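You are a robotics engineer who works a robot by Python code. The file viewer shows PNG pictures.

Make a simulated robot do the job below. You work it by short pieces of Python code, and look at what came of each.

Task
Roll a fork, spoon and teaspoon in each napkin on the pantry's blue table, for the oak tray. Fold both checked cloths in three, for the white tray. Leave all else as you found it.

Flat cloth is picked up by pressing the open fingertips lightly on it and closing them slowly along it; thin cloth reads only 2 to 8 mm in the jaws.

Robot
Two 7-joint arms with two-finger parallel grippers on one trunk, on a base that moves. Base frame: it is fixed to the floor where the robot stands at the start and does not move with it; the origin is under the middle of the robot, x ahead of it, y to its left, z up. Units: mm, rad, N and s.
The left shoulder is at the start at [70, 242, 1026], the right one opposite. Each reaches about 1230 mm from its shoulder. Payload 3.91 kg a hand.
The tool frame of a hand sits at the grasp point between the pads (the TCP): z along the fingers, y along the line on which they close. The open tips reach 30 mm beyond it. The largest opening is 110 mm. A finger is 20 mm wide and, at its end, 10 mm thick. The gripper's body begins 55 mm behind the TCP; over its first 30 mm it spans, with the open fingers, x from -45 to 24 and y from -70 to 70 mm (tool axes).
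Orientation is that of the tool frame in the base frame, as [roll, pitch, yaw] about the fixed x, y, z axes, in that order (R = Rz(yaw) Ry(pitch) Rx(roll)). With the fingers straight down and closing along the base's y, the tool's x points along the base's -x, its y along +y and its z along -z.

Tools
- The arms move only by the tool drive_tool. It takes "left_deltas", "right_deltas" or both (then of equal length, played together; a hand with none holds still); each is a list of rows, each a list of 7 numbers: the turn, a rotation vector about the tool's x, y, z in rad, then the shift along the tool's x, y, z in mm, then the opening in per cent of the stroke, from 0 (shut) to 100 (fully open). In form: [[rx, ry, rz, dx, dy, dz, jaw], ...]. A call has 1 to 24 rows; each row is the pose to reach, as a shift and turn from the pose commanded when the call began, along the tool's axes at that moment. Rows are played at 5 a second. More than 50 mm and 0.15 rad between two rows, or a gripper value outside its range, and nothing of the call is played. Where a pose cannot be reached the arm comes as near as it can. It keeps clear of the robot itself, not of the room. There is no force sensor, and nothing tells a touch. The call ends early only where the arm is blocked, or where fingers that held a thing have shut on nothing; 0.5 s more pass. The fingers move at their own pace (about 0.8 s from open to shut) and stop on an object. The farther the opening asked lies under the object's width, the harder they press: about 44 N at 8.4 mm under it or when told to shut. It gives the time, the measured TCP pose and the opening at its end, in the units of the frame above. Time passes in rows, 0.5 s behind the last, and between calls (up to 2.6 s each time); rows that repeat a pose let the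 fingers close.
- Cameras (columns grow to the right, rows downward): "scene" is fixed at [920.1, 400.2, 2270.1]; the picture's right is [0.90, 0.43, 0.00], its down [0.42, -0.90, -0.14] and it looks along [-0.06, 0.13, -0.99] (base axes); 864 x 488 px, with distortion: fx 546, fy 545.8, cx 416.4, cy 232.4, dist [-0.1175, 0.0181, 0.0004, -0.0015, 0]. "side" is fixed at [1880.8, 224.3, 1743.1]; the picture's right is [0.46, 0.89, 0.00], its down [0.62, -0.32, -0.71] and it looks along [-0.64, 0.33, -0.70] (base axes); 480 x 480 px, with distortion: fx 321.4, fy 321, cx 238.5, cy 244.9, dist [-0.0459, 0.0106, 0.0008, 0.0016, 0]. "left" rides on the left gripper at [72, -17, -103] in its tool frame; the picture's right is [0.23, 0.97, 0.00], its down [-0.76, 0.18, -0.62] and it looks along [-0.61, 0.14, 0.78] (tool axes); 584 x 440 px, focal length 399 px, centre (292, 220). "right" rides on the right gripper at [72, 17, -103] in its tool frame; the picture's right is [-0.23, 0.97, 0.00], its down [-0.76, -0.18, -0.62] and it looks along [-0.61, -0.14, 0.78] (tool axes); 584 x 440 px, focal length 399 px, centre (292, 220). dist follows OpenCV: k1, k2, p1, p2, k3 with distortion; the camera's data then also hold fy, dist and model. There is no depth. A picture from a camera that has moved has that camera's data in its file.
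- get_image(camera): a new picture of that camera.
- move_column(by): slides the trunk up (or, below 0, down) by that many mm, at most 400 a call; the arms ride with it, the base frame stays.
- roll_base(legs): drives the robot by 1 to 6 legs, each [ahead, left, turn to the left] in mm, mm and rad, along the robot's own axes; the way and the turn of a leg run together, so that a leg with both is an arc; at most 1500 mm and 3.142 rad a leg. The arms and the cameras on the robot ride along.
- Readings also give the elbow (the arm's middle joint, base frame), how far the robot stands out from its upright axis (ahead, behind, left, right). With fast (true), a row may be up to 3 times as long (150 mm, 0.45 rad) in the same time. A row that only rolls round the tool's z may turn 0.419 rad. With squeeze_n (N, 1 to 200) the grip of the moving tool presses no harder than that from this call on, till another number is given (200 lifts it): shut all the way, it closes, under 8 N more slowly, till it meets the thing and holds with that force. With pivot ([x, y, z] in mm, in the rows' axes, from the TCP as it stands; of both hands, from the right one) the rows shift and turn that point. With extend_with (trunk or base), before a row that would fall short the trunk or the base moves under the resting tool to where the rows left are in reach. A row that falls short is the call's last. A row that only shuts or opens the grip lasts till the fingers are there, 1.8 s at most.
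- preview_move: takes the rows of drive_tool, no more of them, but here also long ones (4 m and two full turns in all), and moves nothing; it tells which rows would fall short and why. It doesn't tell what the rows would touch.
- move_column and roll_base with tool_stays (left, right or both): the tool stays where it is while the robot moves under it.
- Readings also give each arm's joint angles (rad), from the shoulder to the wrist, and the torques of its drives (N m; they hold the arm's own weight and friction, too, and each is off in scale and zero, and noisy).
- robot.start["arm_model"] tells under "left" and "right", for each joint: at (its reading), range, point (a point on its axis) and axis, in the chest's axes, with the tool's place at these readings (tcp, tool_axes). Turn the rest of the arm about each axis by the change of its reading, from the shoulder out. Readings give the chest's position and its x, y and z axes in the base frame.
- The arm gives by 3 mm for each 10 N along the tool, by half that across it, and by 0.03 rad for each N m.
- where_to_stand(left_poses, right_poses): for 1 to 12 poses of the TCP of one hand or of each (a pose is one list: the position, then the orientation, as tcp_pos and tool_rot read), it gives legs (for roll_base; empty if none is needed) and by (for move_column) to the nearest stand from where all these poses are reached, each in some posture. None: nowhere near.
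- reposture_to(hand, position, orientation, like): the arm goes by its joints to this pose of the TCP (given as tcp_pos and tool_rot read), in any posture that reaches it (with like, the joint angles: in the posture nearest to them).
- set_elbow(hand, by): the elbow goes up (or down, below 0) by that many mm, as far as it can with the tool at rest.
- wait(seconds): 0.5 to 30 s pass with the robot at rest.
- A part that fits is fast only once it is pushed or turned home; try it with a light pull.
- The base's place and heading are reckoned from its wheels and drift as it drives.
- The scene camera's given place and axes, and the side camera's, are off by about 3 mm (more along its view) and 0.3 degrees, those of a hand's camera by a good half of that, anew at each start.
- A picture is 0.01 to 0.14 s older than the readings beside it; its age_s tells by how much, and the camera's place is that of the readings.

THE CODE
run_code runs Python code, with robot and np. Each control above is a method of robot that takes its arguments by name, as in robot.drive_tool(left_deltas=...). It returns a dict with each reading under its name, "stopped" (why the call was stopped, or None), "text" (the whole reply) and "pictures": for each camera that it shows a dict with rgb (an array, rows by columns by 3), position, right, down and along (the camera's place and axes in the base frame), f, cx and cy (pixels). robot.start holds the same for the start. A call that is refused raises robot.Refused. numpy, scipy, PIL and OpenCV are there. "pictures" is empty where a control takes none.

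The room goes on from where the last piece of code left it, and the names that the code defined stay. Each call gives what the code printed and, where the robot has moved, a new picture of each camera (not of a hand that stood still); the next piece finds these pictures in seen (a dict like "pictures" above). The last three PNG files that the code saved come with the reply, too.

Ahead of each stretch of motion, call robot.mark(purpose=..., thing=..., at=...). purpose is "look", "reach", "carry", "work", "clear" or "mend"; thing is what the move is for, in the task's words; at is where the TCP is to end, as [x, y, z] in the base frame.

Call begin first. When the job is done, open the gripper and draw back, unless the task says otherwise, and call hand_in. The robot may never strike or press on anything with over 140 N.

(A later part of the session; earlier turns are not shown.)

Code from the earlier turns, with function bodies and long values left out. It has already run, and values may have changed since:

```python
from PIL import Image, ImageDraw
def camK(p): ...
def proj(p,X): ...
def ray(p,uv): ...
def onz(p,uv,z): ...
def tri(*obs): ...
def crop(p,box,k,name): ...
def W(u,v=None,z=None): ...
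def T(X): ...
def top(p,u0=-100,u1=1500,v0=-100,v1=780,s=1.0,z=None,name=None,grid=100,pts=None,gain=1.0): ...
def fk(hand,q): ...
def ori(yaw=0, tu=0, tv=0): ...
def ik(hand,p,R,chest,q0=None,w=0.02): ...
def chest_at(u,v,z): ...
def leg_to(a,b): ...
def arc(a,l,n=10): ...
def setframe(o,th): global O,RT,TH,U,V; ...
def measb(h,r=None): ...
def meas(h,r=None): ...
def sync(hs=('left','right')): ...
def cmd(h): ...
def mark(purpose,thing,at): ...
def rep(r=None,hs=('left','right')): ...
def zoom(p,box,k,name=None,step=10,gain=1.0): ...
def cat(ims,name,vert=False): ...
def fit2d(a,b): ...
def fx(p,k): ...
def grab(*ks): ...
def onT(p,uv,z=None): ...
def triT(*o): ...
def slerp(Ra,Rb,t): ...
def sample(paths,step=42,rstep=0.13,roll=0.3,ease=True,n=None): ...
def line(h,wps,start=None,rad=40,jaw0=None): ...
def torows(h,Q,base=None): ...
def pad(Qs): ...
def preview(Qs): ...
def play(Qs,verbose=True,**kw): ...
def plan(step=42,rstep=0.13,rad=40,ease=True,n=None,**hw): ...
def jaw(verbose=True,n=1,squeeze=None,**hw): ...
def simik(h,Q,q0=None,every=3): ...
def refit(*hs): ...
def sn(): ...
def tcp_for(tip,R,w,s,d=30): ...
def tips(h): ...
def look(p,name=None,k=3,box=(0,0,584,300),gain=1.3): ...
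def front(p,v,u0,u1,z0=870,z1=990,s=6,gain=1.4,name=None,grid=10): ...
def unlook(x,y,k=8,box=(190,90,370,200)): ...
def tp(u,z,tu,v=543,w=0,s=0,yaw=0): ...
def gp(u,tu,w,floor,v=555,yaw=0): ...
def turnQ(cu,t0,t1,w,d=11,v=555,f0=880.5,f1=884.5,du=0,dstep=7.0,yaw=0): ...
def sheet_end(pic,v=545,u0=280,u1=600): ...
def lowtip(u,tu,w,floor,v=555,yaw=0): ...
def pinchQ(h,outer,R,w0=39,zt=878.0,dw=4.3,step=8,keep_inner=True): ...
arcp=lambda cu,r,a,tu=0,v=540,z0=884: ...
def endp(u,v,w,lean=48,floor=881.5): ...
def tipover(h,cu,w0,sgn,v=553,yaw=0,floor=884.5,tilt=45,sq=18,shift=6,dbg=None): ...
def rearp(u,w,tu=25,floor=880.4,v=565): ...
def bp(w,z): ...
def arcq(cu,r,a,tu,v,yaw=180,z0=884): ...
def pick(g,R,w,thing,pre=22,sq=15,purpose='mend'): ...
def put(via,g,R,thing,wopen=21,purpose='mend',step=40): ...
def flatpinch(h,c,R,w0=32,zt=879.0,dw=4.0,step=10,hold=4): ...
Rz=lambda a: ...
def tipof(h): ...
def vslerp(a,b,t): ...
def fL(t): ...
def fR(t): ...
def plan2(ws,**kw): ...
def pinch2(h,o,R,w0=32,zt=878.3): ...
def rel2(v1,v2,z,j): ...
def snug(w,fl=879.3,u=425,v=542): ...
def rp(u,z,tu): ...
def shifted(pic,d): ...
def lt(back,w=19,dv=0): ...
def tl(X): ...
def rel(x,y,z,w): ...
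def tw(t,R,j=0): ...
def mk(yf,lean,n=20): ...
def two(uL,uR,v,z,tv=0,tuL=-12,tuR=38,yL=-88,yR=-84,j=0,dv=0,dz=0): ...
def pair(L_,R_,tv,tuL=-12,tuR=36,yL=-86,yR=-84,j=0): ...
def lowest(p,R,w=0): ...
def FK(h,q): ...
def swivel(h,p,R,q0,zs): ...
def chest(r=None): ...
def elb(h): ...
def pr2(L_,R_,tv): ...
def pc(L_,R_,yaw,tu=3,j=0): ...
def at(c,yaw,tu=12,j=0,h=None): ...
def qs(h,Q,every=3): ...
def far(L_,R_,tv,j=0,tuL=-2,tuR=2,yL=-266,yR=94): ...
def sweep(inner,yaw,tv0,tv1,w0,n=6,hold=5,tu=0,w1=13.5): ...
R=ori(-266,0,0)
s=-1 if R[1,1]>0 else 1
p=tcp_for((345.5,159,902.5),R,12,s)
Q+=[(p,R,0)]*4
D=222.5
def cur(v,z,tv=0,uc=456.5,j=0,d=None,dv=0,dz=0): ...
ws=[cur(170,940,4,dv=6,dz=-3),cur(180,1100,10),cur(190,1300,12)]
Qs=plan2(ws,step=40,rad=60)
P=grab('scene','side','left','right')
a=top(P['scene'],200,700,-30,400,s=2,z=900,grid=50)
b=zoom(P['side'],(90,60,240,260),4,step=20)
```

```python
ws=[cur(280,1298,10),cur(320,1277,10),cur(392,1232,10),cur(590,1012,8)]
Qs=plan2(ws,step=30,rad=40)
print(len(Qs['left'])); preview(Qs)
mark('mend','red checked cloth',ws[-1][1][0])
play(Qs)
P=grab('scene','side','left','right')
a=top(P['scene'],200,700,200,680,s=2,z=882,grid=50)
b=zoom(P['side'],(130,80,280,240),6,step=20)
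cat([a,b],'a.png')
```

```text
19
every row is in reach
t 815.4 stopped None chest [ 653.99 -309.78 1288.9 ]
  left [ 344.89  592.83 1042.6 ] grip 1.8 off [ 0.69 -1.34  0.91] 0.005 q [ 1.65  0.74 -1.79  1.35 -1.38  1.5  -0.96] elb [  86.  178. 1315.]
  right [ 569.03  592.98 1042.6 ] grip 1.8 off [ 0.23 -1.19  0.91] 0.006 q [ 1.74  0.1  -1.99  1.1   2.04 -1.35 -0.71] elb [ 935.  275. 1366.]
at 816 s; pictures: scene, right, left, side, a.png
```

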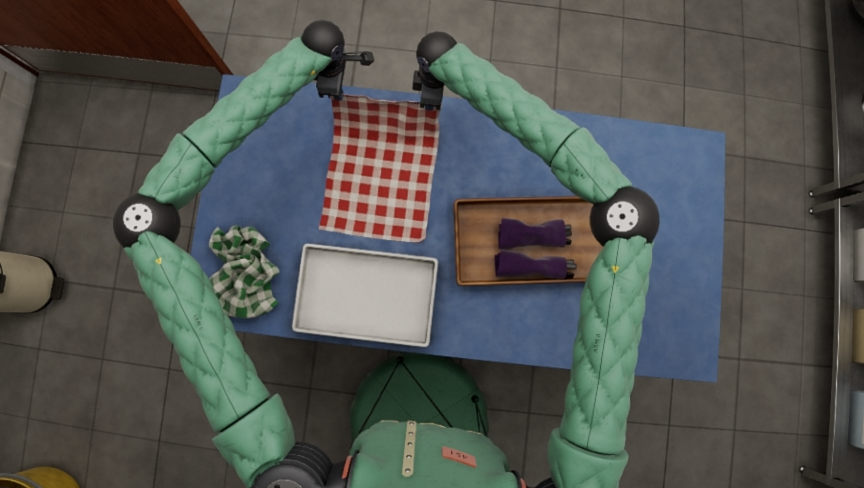

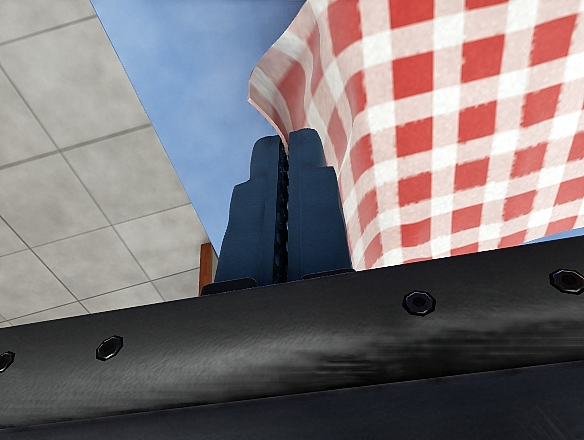

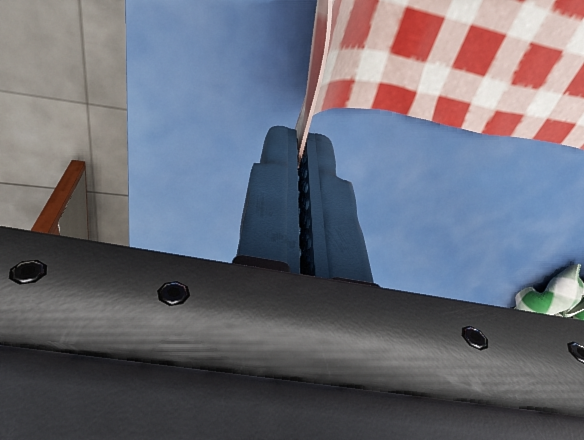

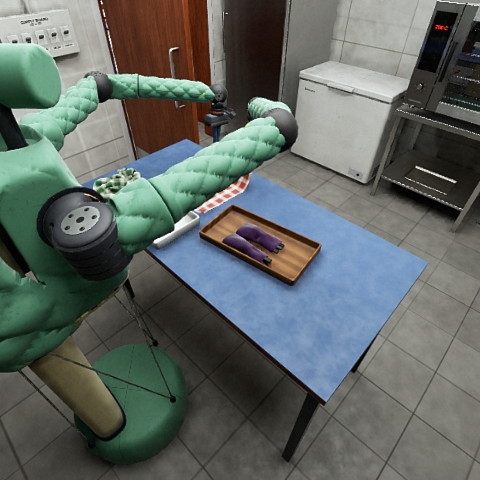

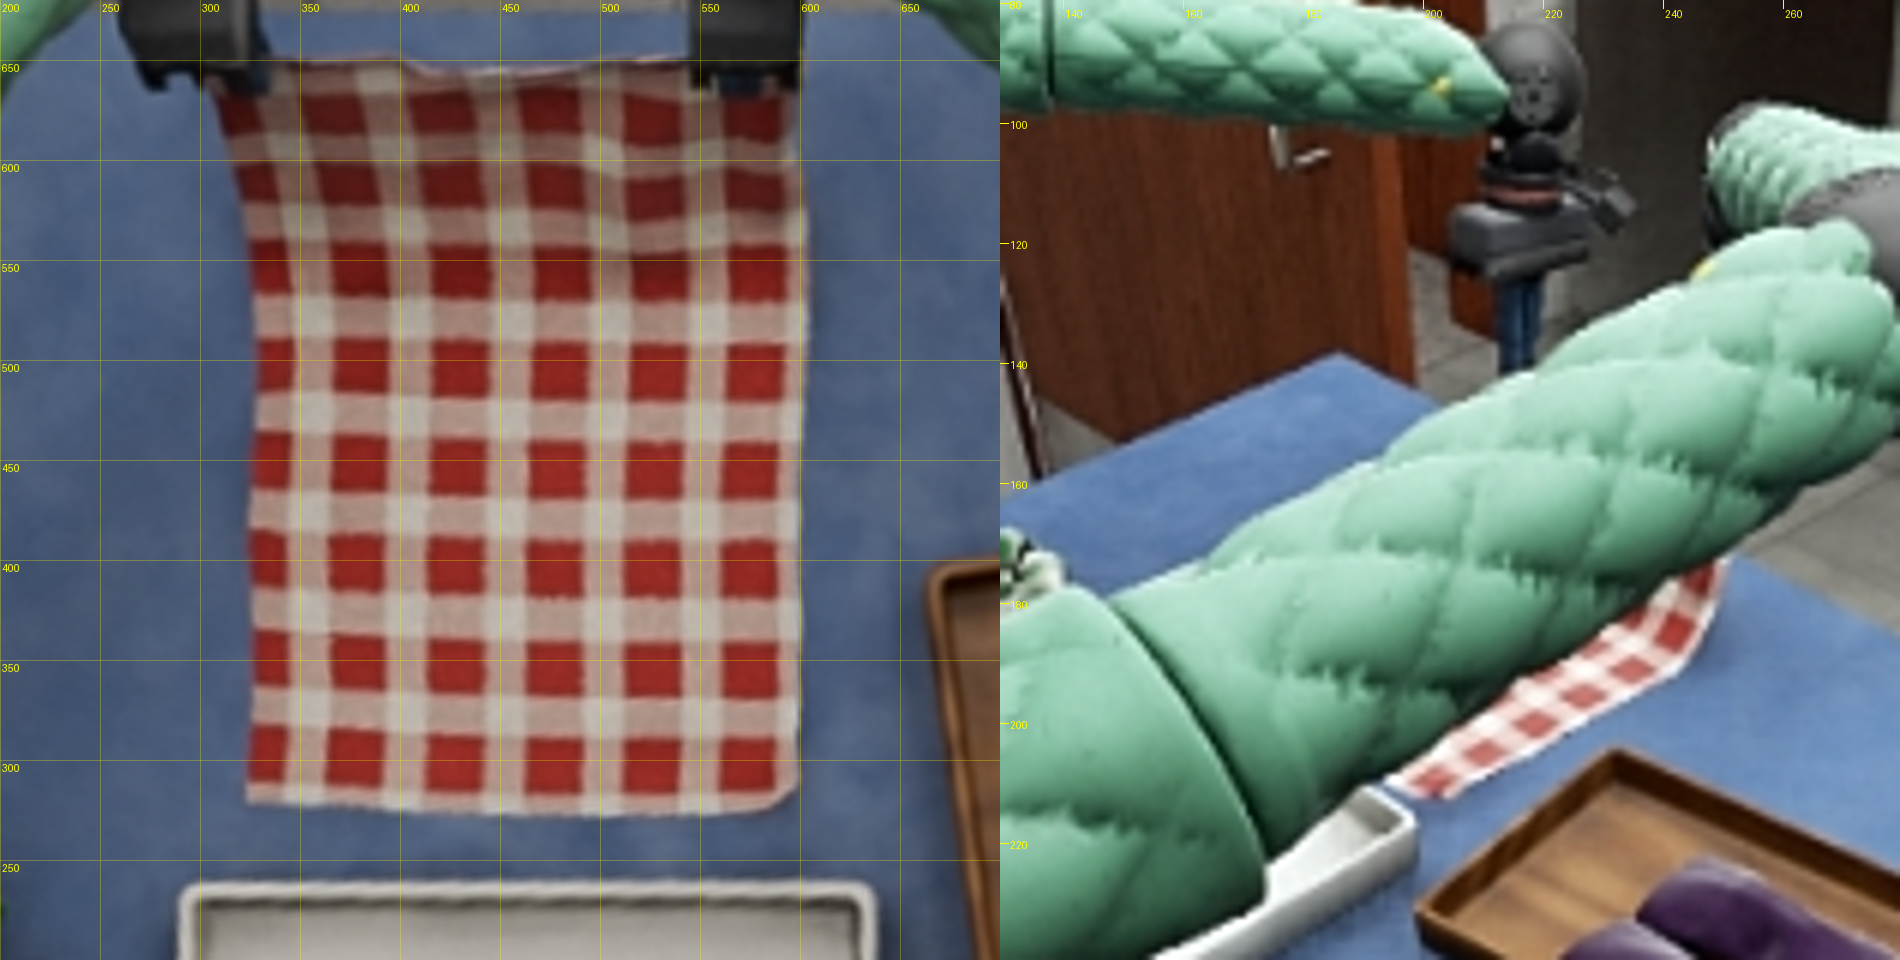

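```python
ws=[cur(560,1002,0,dv=-2),cur(515,980,-10,dv=-3),cur(465,942,-22,dv=-4),cur(436,906,-30,dv=-4),cur(429,893,-32,dv=-4,uc=455.5)]
Qs=plan2(ws,step=22,rstep=0.1,rad=25)
print(len(Qs['left'])); preview(Qs); qs('left',Qs['left']); qs('right',Qs['right'])
mark('work','red checked cloth',ws[-1][1][0])
play(Qs)
P=grab('scene','side','left','right')
a=top(P['scene'],280,640,240,600,s=2.5,z=884,grid=50)
b=top(P['left'],280,460,380,600,s=4,z=884,grid=20,gain=0.9)
c=top(P['right'],460,640,380,600,s=4,z=884,grid=20,gain=0.9)
cat([a,b,c],'a.png')
```

```text
12
every row is in reach
left 0 [ 345.  582. 1009.] [ 1.64  0.76 -1.79  1.37 -1.4   1.47 -0.96] 0.0 0.0 [  80.  182. 1308.]
left 3 [345. 532. 988.] [ 1.62  0.9  -1.79  1.66 -1.61  1.28 -0.79] 0.0 0.0 [  22.  130. 1299.]
left 6 [345. 485. 957.] [ 1.57  1.01 -1.8   1.87 -1.87  1.14 -0.62] 0.0 0.0 [ -16.   84. 1279.]
left 9 [345. 445. 917.] [ 1.47  1.09 -1.8   2.02 -2.2   1.04 -0.42] 0.0 0.0 [ -41.   46. 1251.]
left 11 [344. 429. 893.] [ 1.39  1.12 -1.79  2.06 -2.37  1.   -0.33] 0.0 0.0 [ -48.   31. 1233.]
right 0 [ 568.  581. 1009.] [ 1.73  0.11 -1.98  1.13  1.99 -1.32 -0.67] 0.0 0.0 [ 939.  284. 1356.]
right 3 [568. 529. 988.] [ 1.76  0.2  -2.    1.45  1.72 -1.14 -0.39] 0.0 0.0 [ 989.  276. 1371.]
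right 6 [568. 481. 957.] [ 1.74  0.25 -2.02  1.67  1.38 -1.07 -0.1 ] 0.0 0.0 [1013.  273. 1363.]
right 9 [568. 441. 917.] [ 1.67  0.27 -2.03  1.82  1.02 -1.12  0.16] 0.0 0.0 [1024.  275. 1324.]
right 11 [567. 425. 893.] [ 1.61  0.27 -2.02  1.86  0.86 -1.18  0.25] 0.0 0.0 [1027.  275. 1291.]
t 819.6 stopped None chest [ 653.34 -312.95 1288.2 ]
  left [343.72 412.86 919.  ] grip 1.8 off [ 0.51 -0.26  0.57] 0.002 q [ 1.48  1.11 -1.89  2.08 -2.37  0.99 -0.29] elb [ -46.   30. 1254.]
  right [568.87 408.89 918.2 ] grip 1.8 off [ 1.08 -0.22 -0.23] 0.002 q [ 1.79  0.18 -2.22  1.88  0.93 -1.01  0.41] elb [ 980.  267. 1384.]
at 820 s; pictures: scene, right, left, side
```

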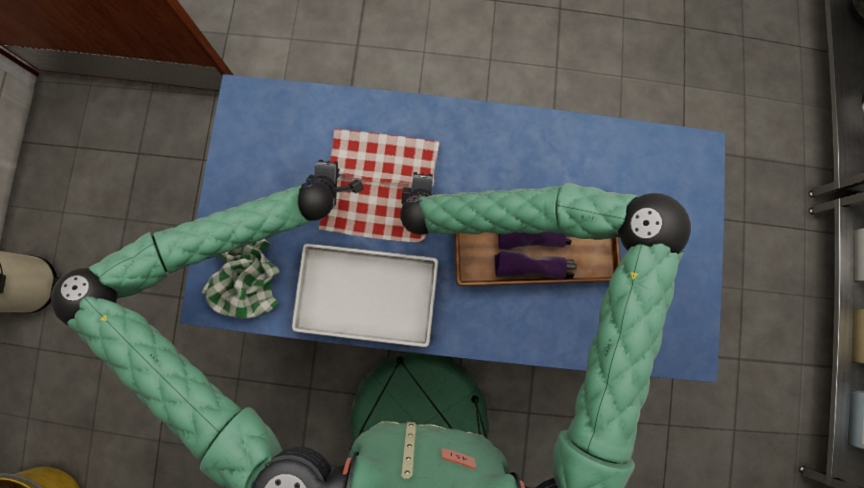

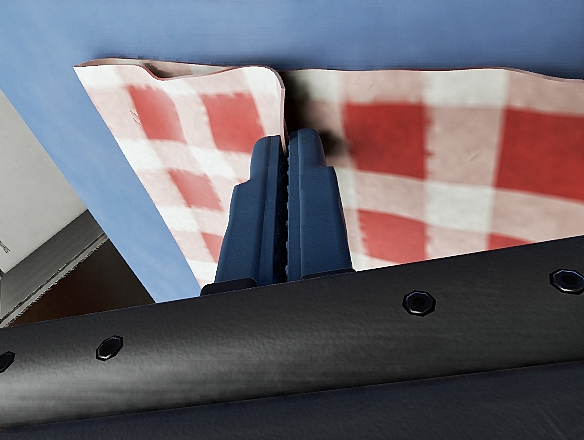

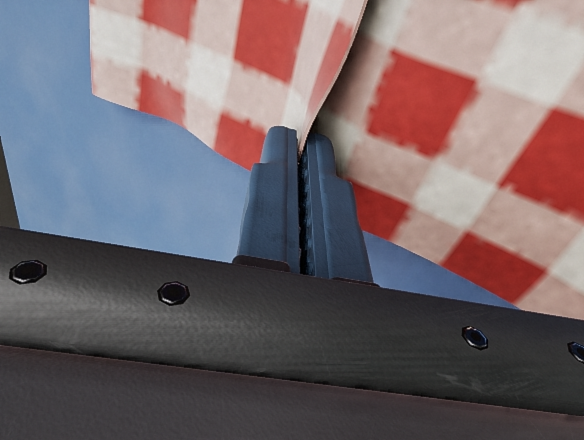

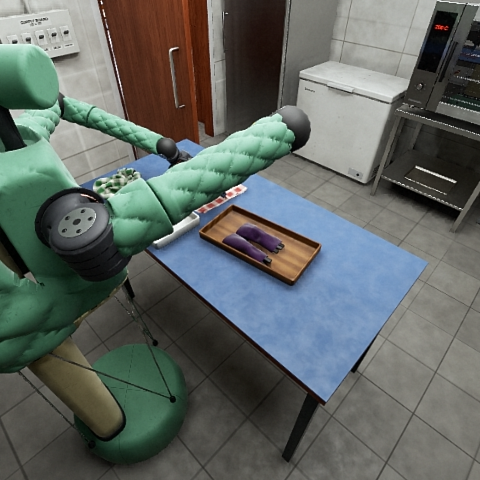

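View /workdir/runs/start0/a.png

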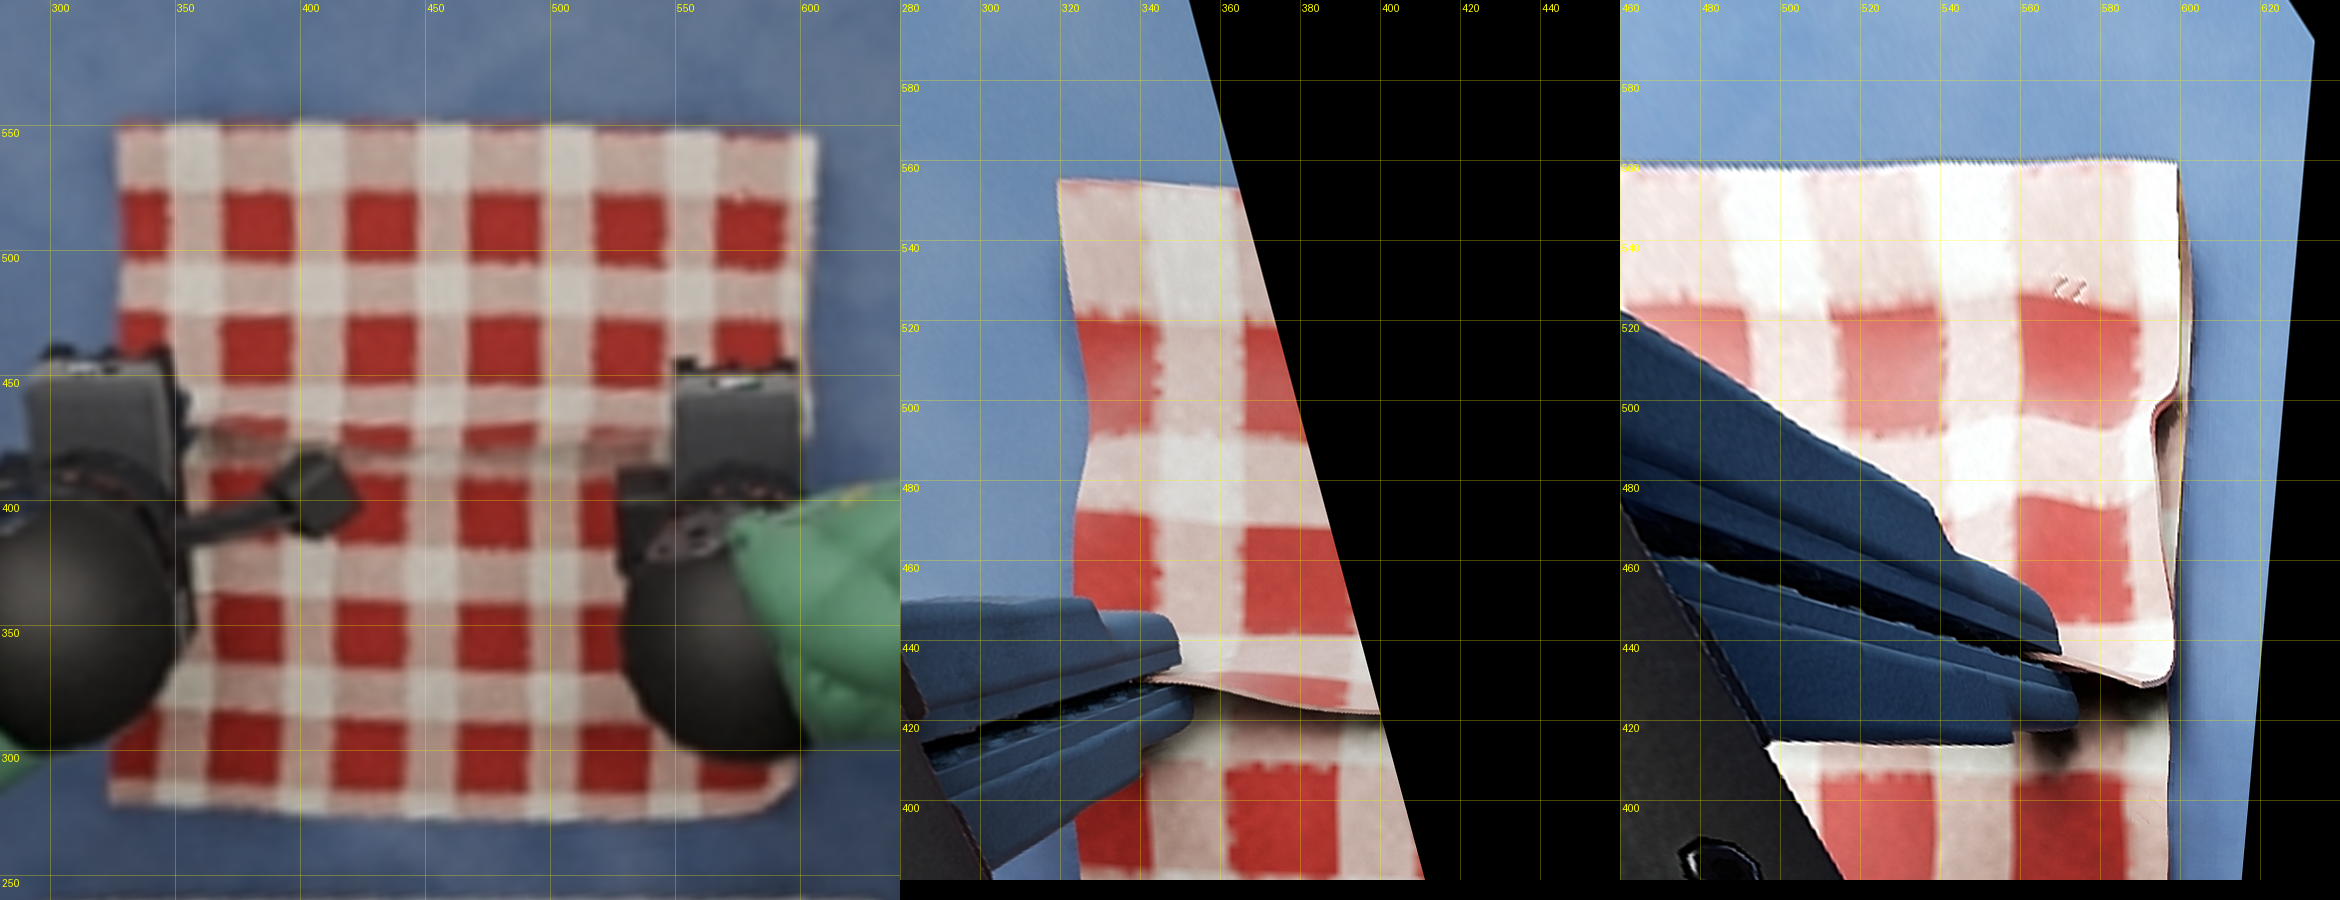

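```python
mark('clear','red checked cloth',(575,390,940))
w=cur(429,893.5,-32,dv=-4,uc=455.5,j=13)
Qa={'left':[w[0]]*2,'right':[w[1]]*2}
play(Qa,verbose=False)
def nr(vL,vR,z,tv,j=0,uL=341,uR=574): return far((uL,vL,z),(uR,vR,z),tv,j=j,yL=-271,yR=89)
ws=[cur(412,905,-30,dv=-4,uc=455.5,j=16),nr(340,336,928,-15,j=28),nr(287,283,903,-2,j=32)]
Qs=plan2(ws,step=28,rstep=0.12,rad=30)
mark('reach','red checked cloth',ws[-1][1][0])
play(Qs)
P=grab('scene','left','right')
a=top(P['scene'],280,640,240,600,s=2.5,z=884,grid=50)
b=top(P['left'],290,410,240,360,s=6,z=881,grid=10,gain=0.9)
c=top(P['right'],510,630,240,360,s=6,z=881,grid=10,gain=0.9)
cat([a,b,c],'a2.png')
```

```text
t 822.9 stopped None chest [ 653.51 -313.34 1289.7 ]
  left [339.67 285.19 933.2 ] grip 31.2 off [-0.28 -0.76  0.24] 0.002 q [ 1.56  1.17 -1.91  2.18 -1.8   1.24 -0.52] elb [ -63.    3. 1276.]
  right [575.54 280.75 933.9 ] grip 30.9 off [ 0.49 -1.21  0.94] 0.003 q [ 1.78  0.25 -2.12  1.98  1.51 -1.    0.13] elb [1016.  261. 1385.]
at 823 s; pictures: scene, right, left, side
```

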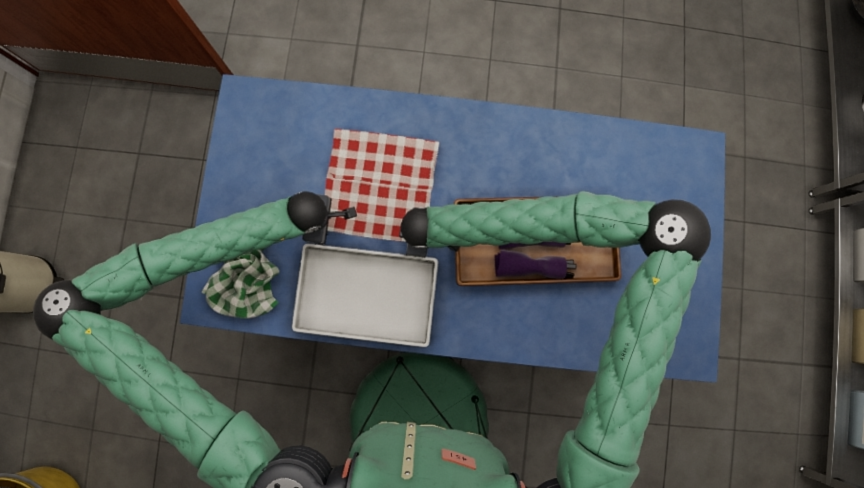

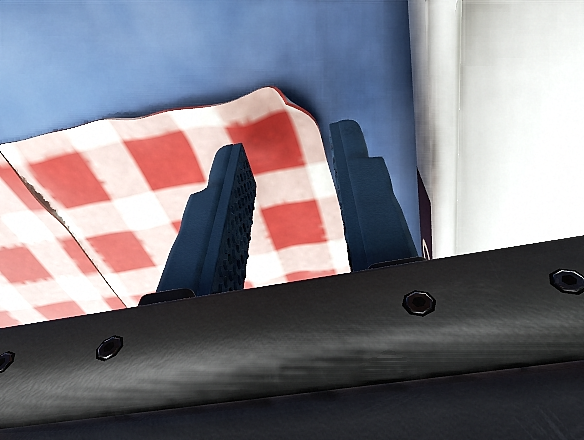

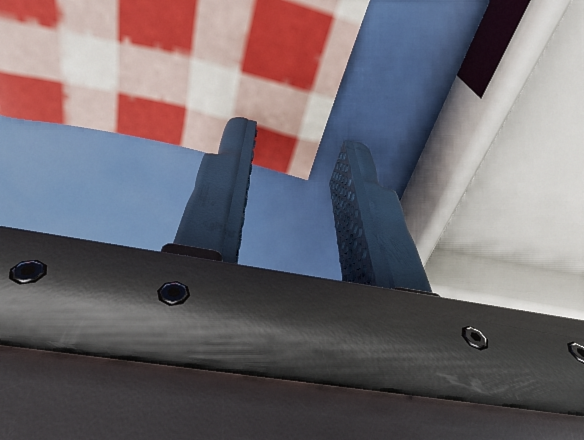

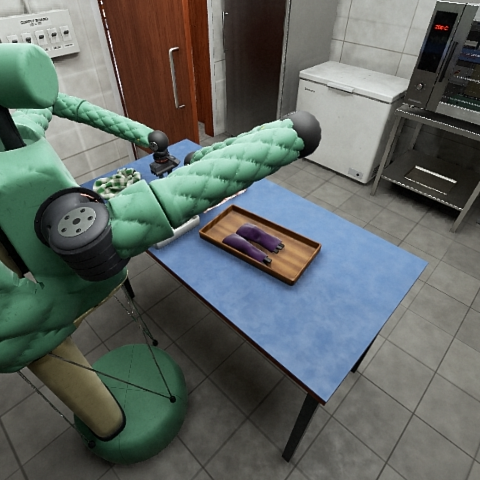

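```python
l=look(P['left'],k=3,box=(250,0,584,280),gain=1.6); r=look(P['right'],k=3,box=(200,0,534,280),gain=1.6)
cat([l,r],'b.png')
Image.open('a2.png').save('a.png')
```

```text
at 823 s; pictures: none, as the robot has not moved
```

View /workdir/runs/start0/a2.png

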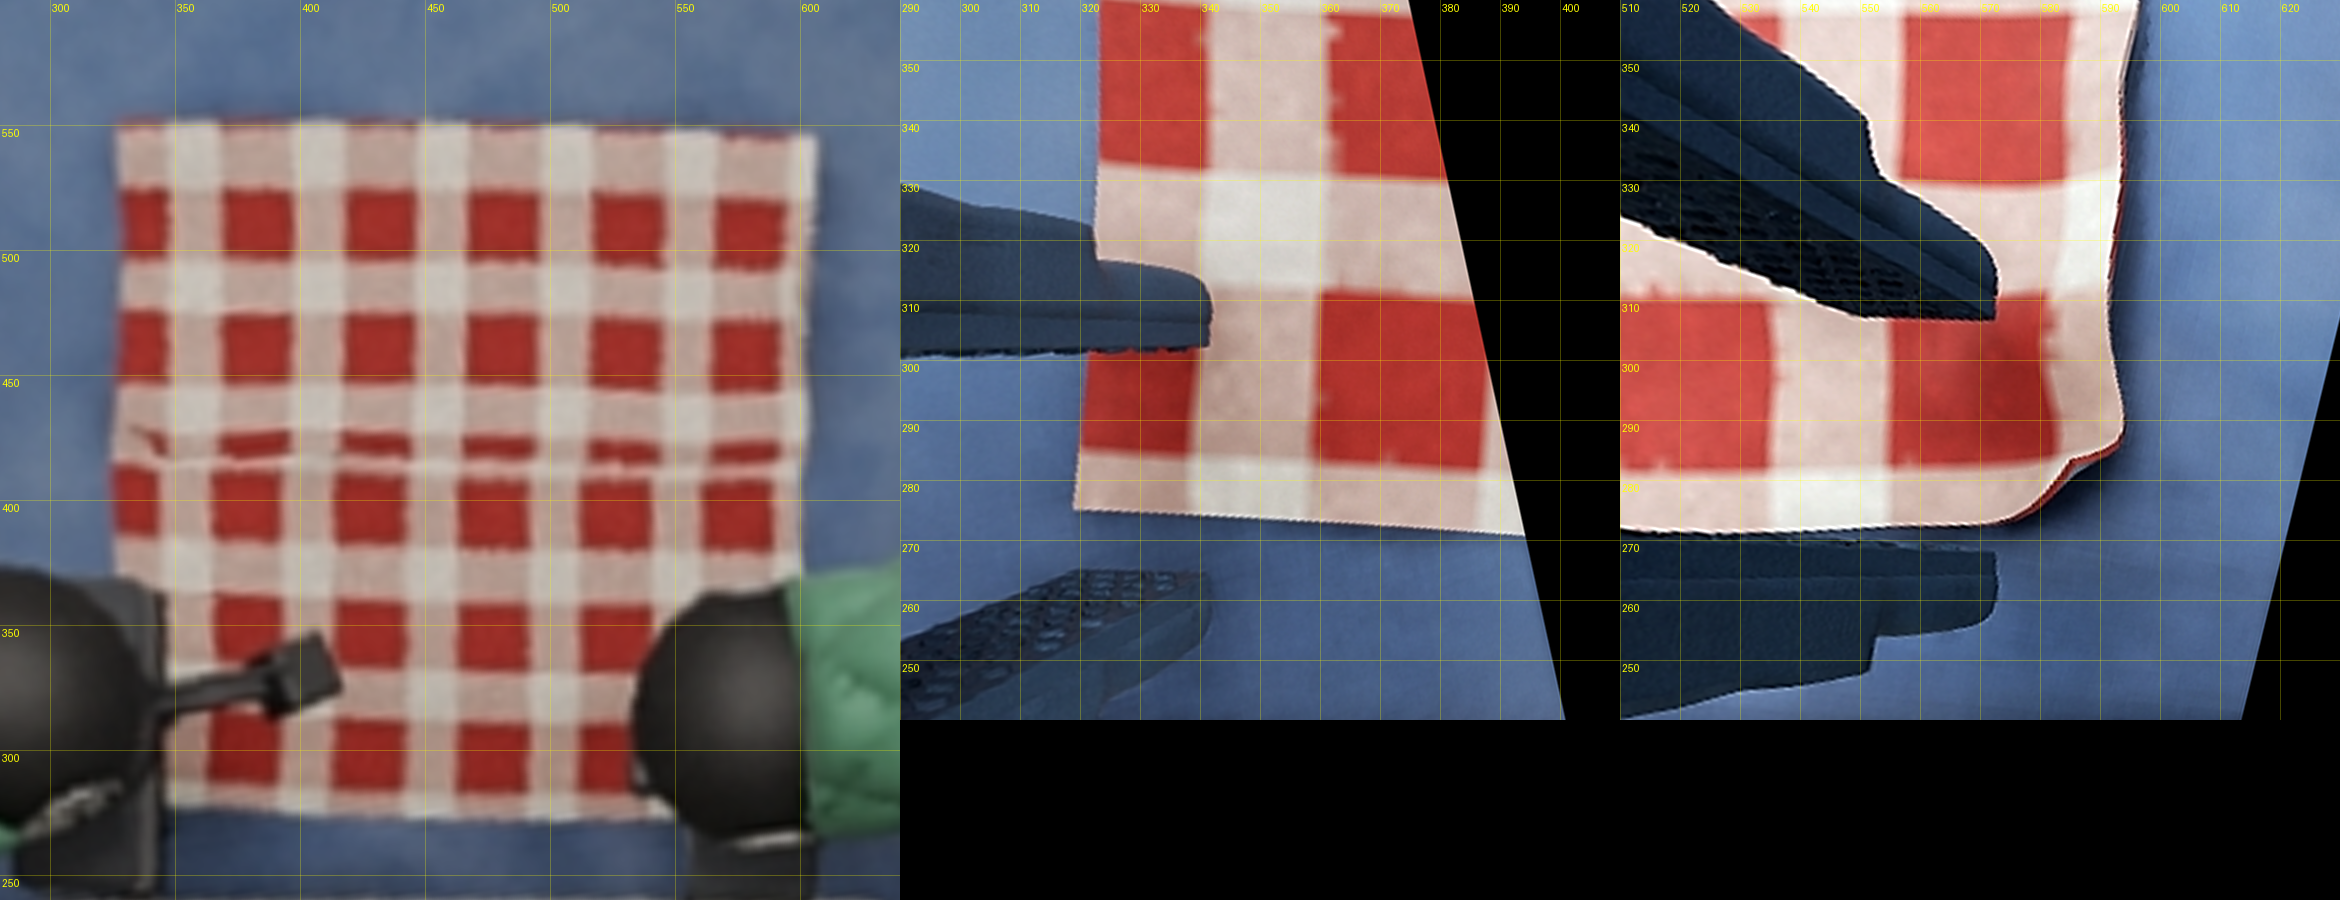

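View /workdir/runs/start0/b.png

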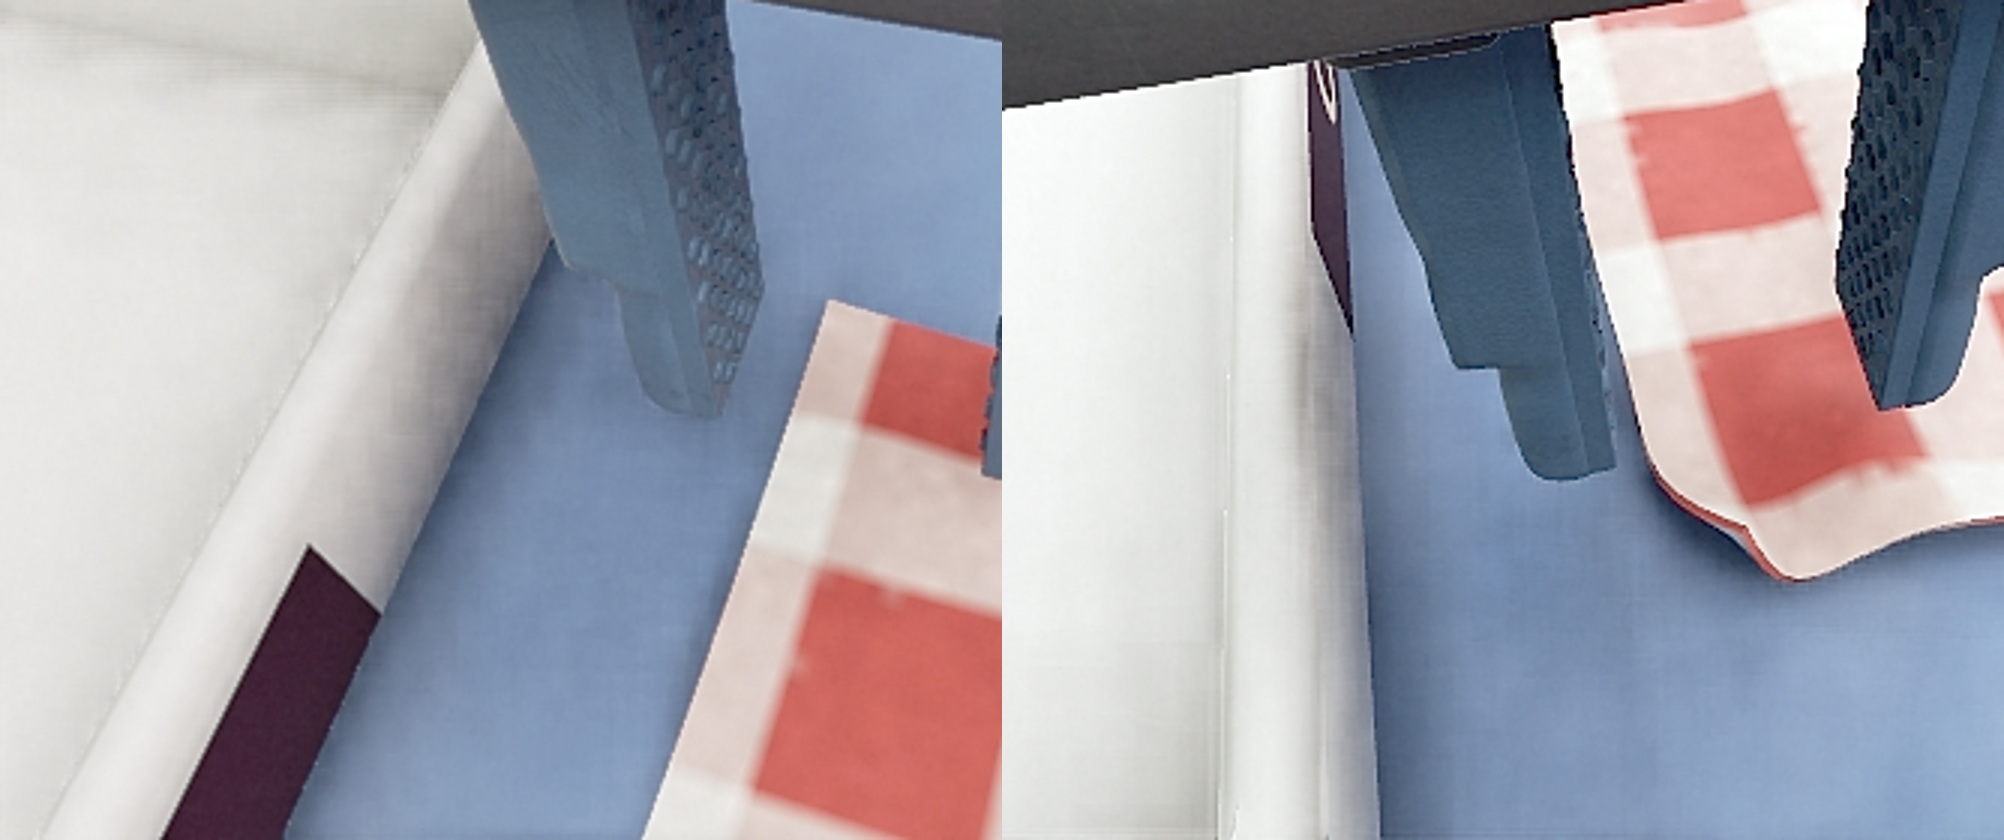

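```python
refit('left','right')
RL=ori(-271,-1,-2); RR=ori(89,1,-2)
QL=pinch2('left',(338,270.5),RL,w0=32,zt=878.4); QR=pinch2('right',(562,267.5),RR,w0=32,zt=878.4)
print(len(QL),len(QR))
mark('reach','red checked cloth',QR[-1][0])
play({'left':QL,'right':QR},squeeze_n=22)
P=grab('scene','left','right')
l=look(P['left'],k=2,box=(0,0,584,300)); r=look(P['right'],k=2,box=(0,0,584,300))
cat([l,r],'b.png',vert=True)
print(tipof('left'),tipof('right'))
```

```text
15 15
t 826.7 stopped None chest [ 653.23 -314.08 1290.8 ]
  left [338.34 294.77 911.1 ] grip 1.8 off [0.42 0.07 1.69] 0.006 q [ 1.55  1.14 -1.94  2.14 -1.84  1.21 -0.51] elb [ -55.   15. 1273.]
  right [562.48 291.5  911.5 ] grip 2.1 off [-0.49 -0.2   2.09] 0.008 q [ 1.75  0.21 -2.14  1.93  1.51 -1.    0.12] elb [ 996.  267. 1370.]
[338.44 295.74 879.44] [562.44 292.74 879.43]
at 827 s; pictures: scene, right, left, side, b.png
```

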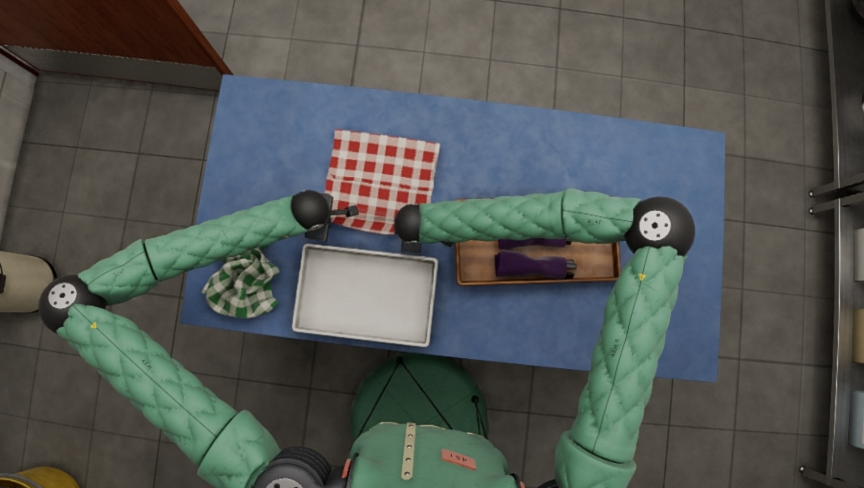

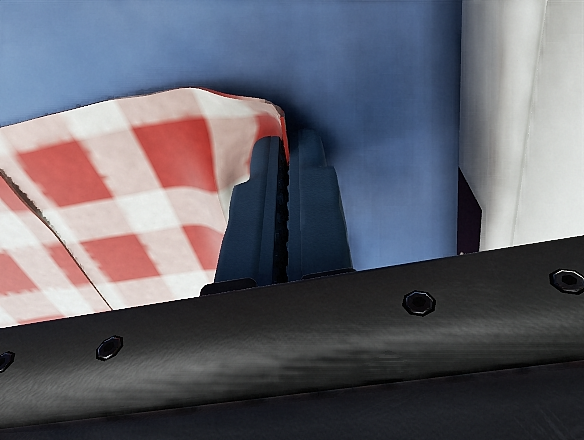

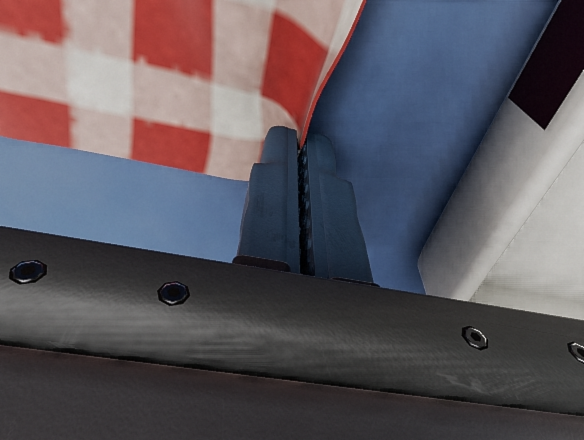

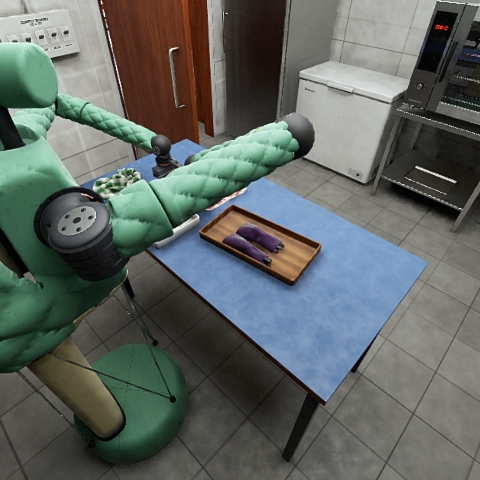

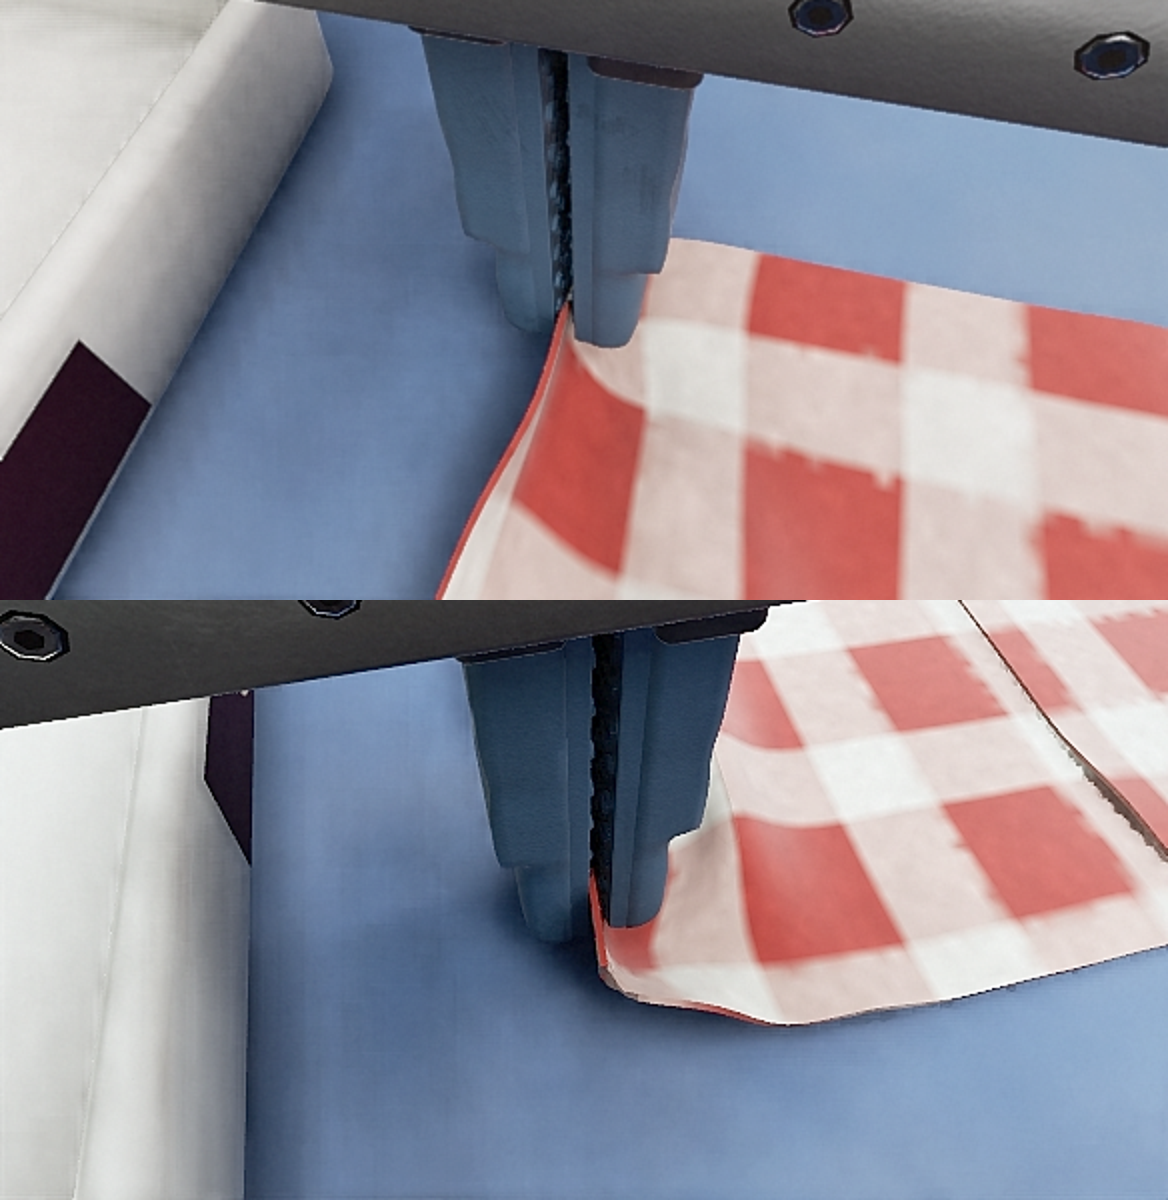

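```python
def f2(v,z,tv,du=0,j=0): return far((338.4+du,v+1.5,z),(562.4+du,v-1.5,z),tv,j=j,yL=-271,yR=89,tuL=-1,tuR=1)
ws=[f2(303,915,-2),f2(343,970,2,1),f2(410,993,10,2),f2(478,968,20,3),f2(518,922,27,4),f2(529,896,30,4)]
Qs=plan2(ws,step=26,rstep=0.1,rad=30)
print(len(Qs['left'])); preview(Qs)
mark('work','red checked cloth',ws[-1][1][0])
play(Qs)
P=grab('scene','left','right')
a=top(P['scene'],280,640,370,600,s=2.5,z=888,grid=50)
b=top(P['left'],290,410,480,600,s=6,z=886,grid=10,gain=0.9)
c=top(P['right'],510,630,480,600,s=6,z=886,grid=10,gain=0.9)
cat([a,b,c],'a.png')
```

```text
15
every row is in reach
t 830.9 stopped None chest [ 653.79 -309.17 1288.3 ]
  left [342.06 545.53 922.1 ] grip 1.8 off [0.18 0.03 0.12] 0.003 q [ 1.52  0.66 -1.87  1.2  -1.21  1.68 -1.06] elb [ 122.  204. 1255.]
  right [566.67 542.41 922.8 ] grip 2.1 off [-0.25 -0.09  0.82] 0.002 q [ 1.53  0.05 -1.95  0.94  2.16 -1.58 -0.77] elb [ 903.  281. 1254.]
at 831 s; pictures: scene, right, left, side
```

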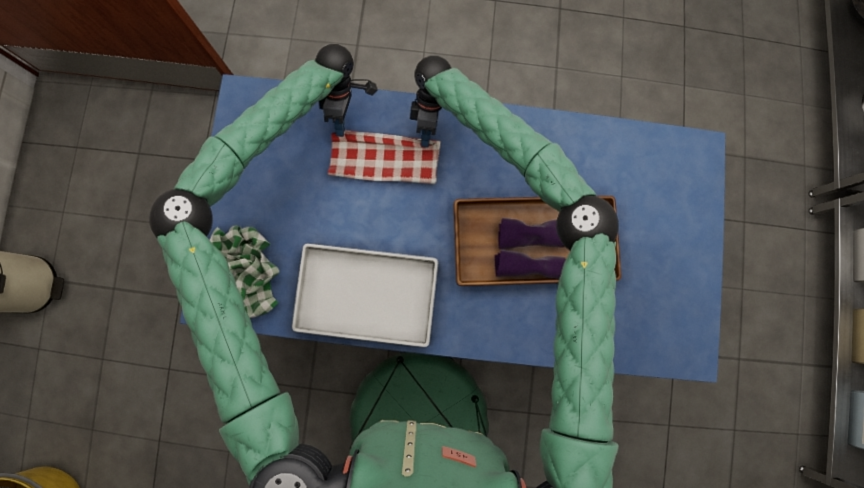

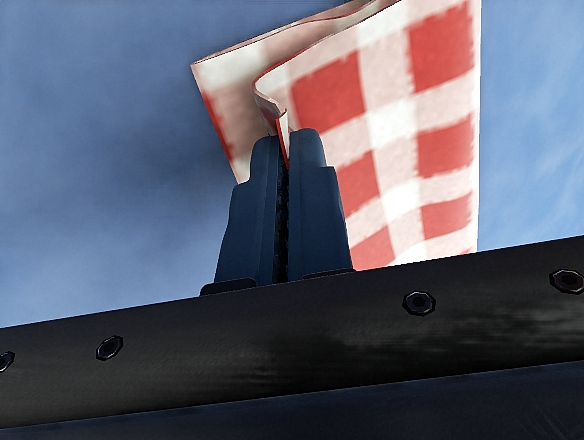

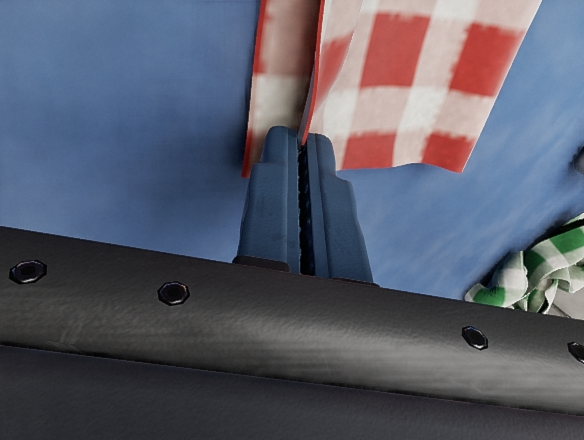

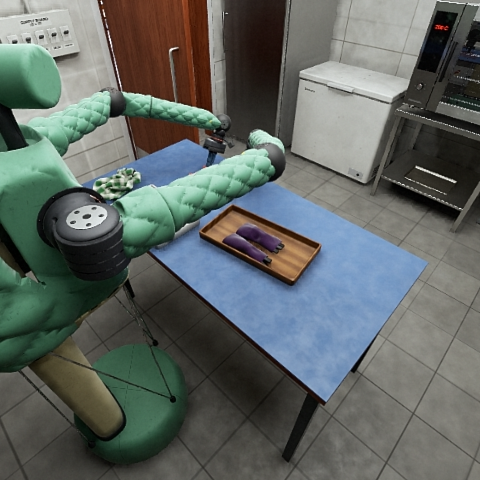

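View /workdir/runs/start0/a.png

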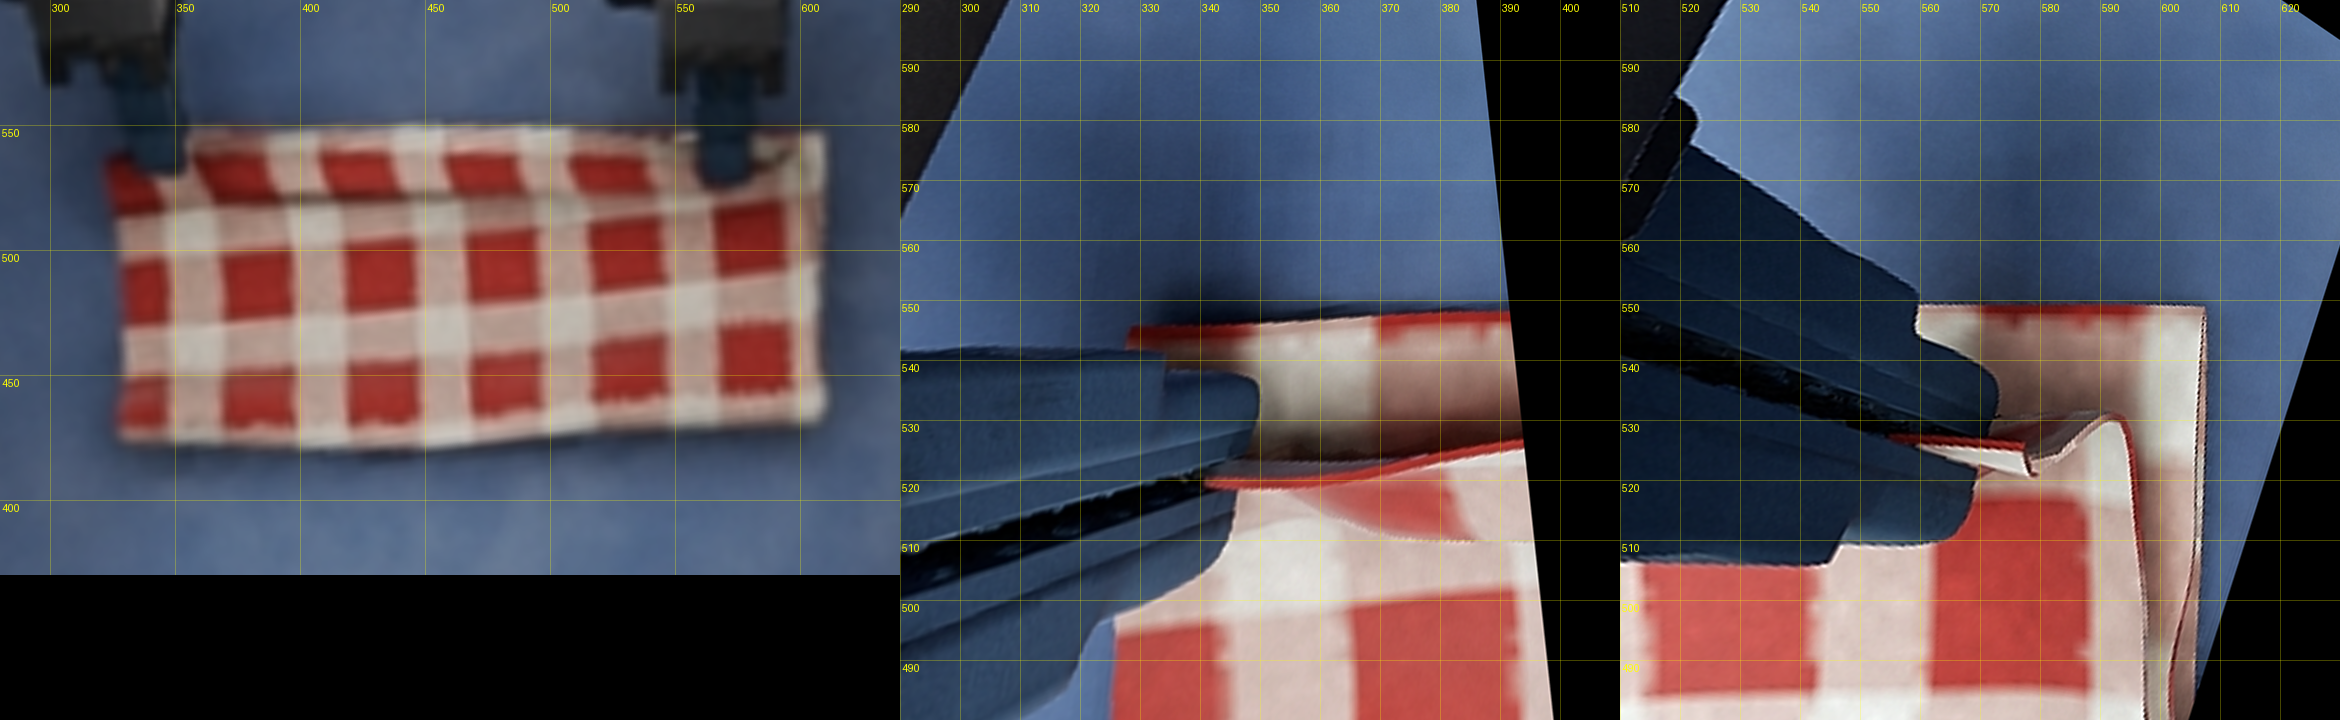

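```python
def f3(vL,zL,vR,zR,tv,j=0,uL=342.4,uR=566.0): return far((uL,vL,zL),(uR,vR,zR),tv,j=j,yL=-272,yR=88,tuL=-1,tuR=1)
ws=[f3(505,935,497,930,18),f3(450,970,442,957,0),f3(492,935,480,930,-16),f3(508,905,493,905,-20),f3(508,890,492,890,-20)]
Qs=plan2(ws,step=20,rstep=0.12,rad=18)
print(len(Qs['left'])); preview(Qs)
mark('mend','red checked cloth',ws[-1][1][0])
play(Qs)
P=grab('scene','left','right')
a=top(P['scene'],280,640,370,600,s=2.5,z=888,grid=50,name='a.png')
l=look(P['left'],k=2,box=(0,0,584,300)); r=look(P['right'],k=2,box=(0,0,584,300))
cat([l,r],'b.png',vert=True)
```

```text
12
every row is in reach
t 833.7 stopped None chest [ 653.23 -311.52 1289.6 ]
  left [341.75 498.14 918.5 ] grip 1.8 off [-0.13  0.4   0.31] 0.007 q [ 1.54  0.96 -1.89  1.81 -1.99  1.02 -0.59] elb [  -1.   94. 1270.]
  right [566.25 481.29 918.7 ] grip 2.1 off [-0.27 -0.45  0.51] 0.004 q [ 1.78  0.16 -2.2   1.64  1.33 -0.91  0.05] elb [ 969.  270. 1382.]
at 834 s; pictures: scene, right, left, side, a.png, b.png
```

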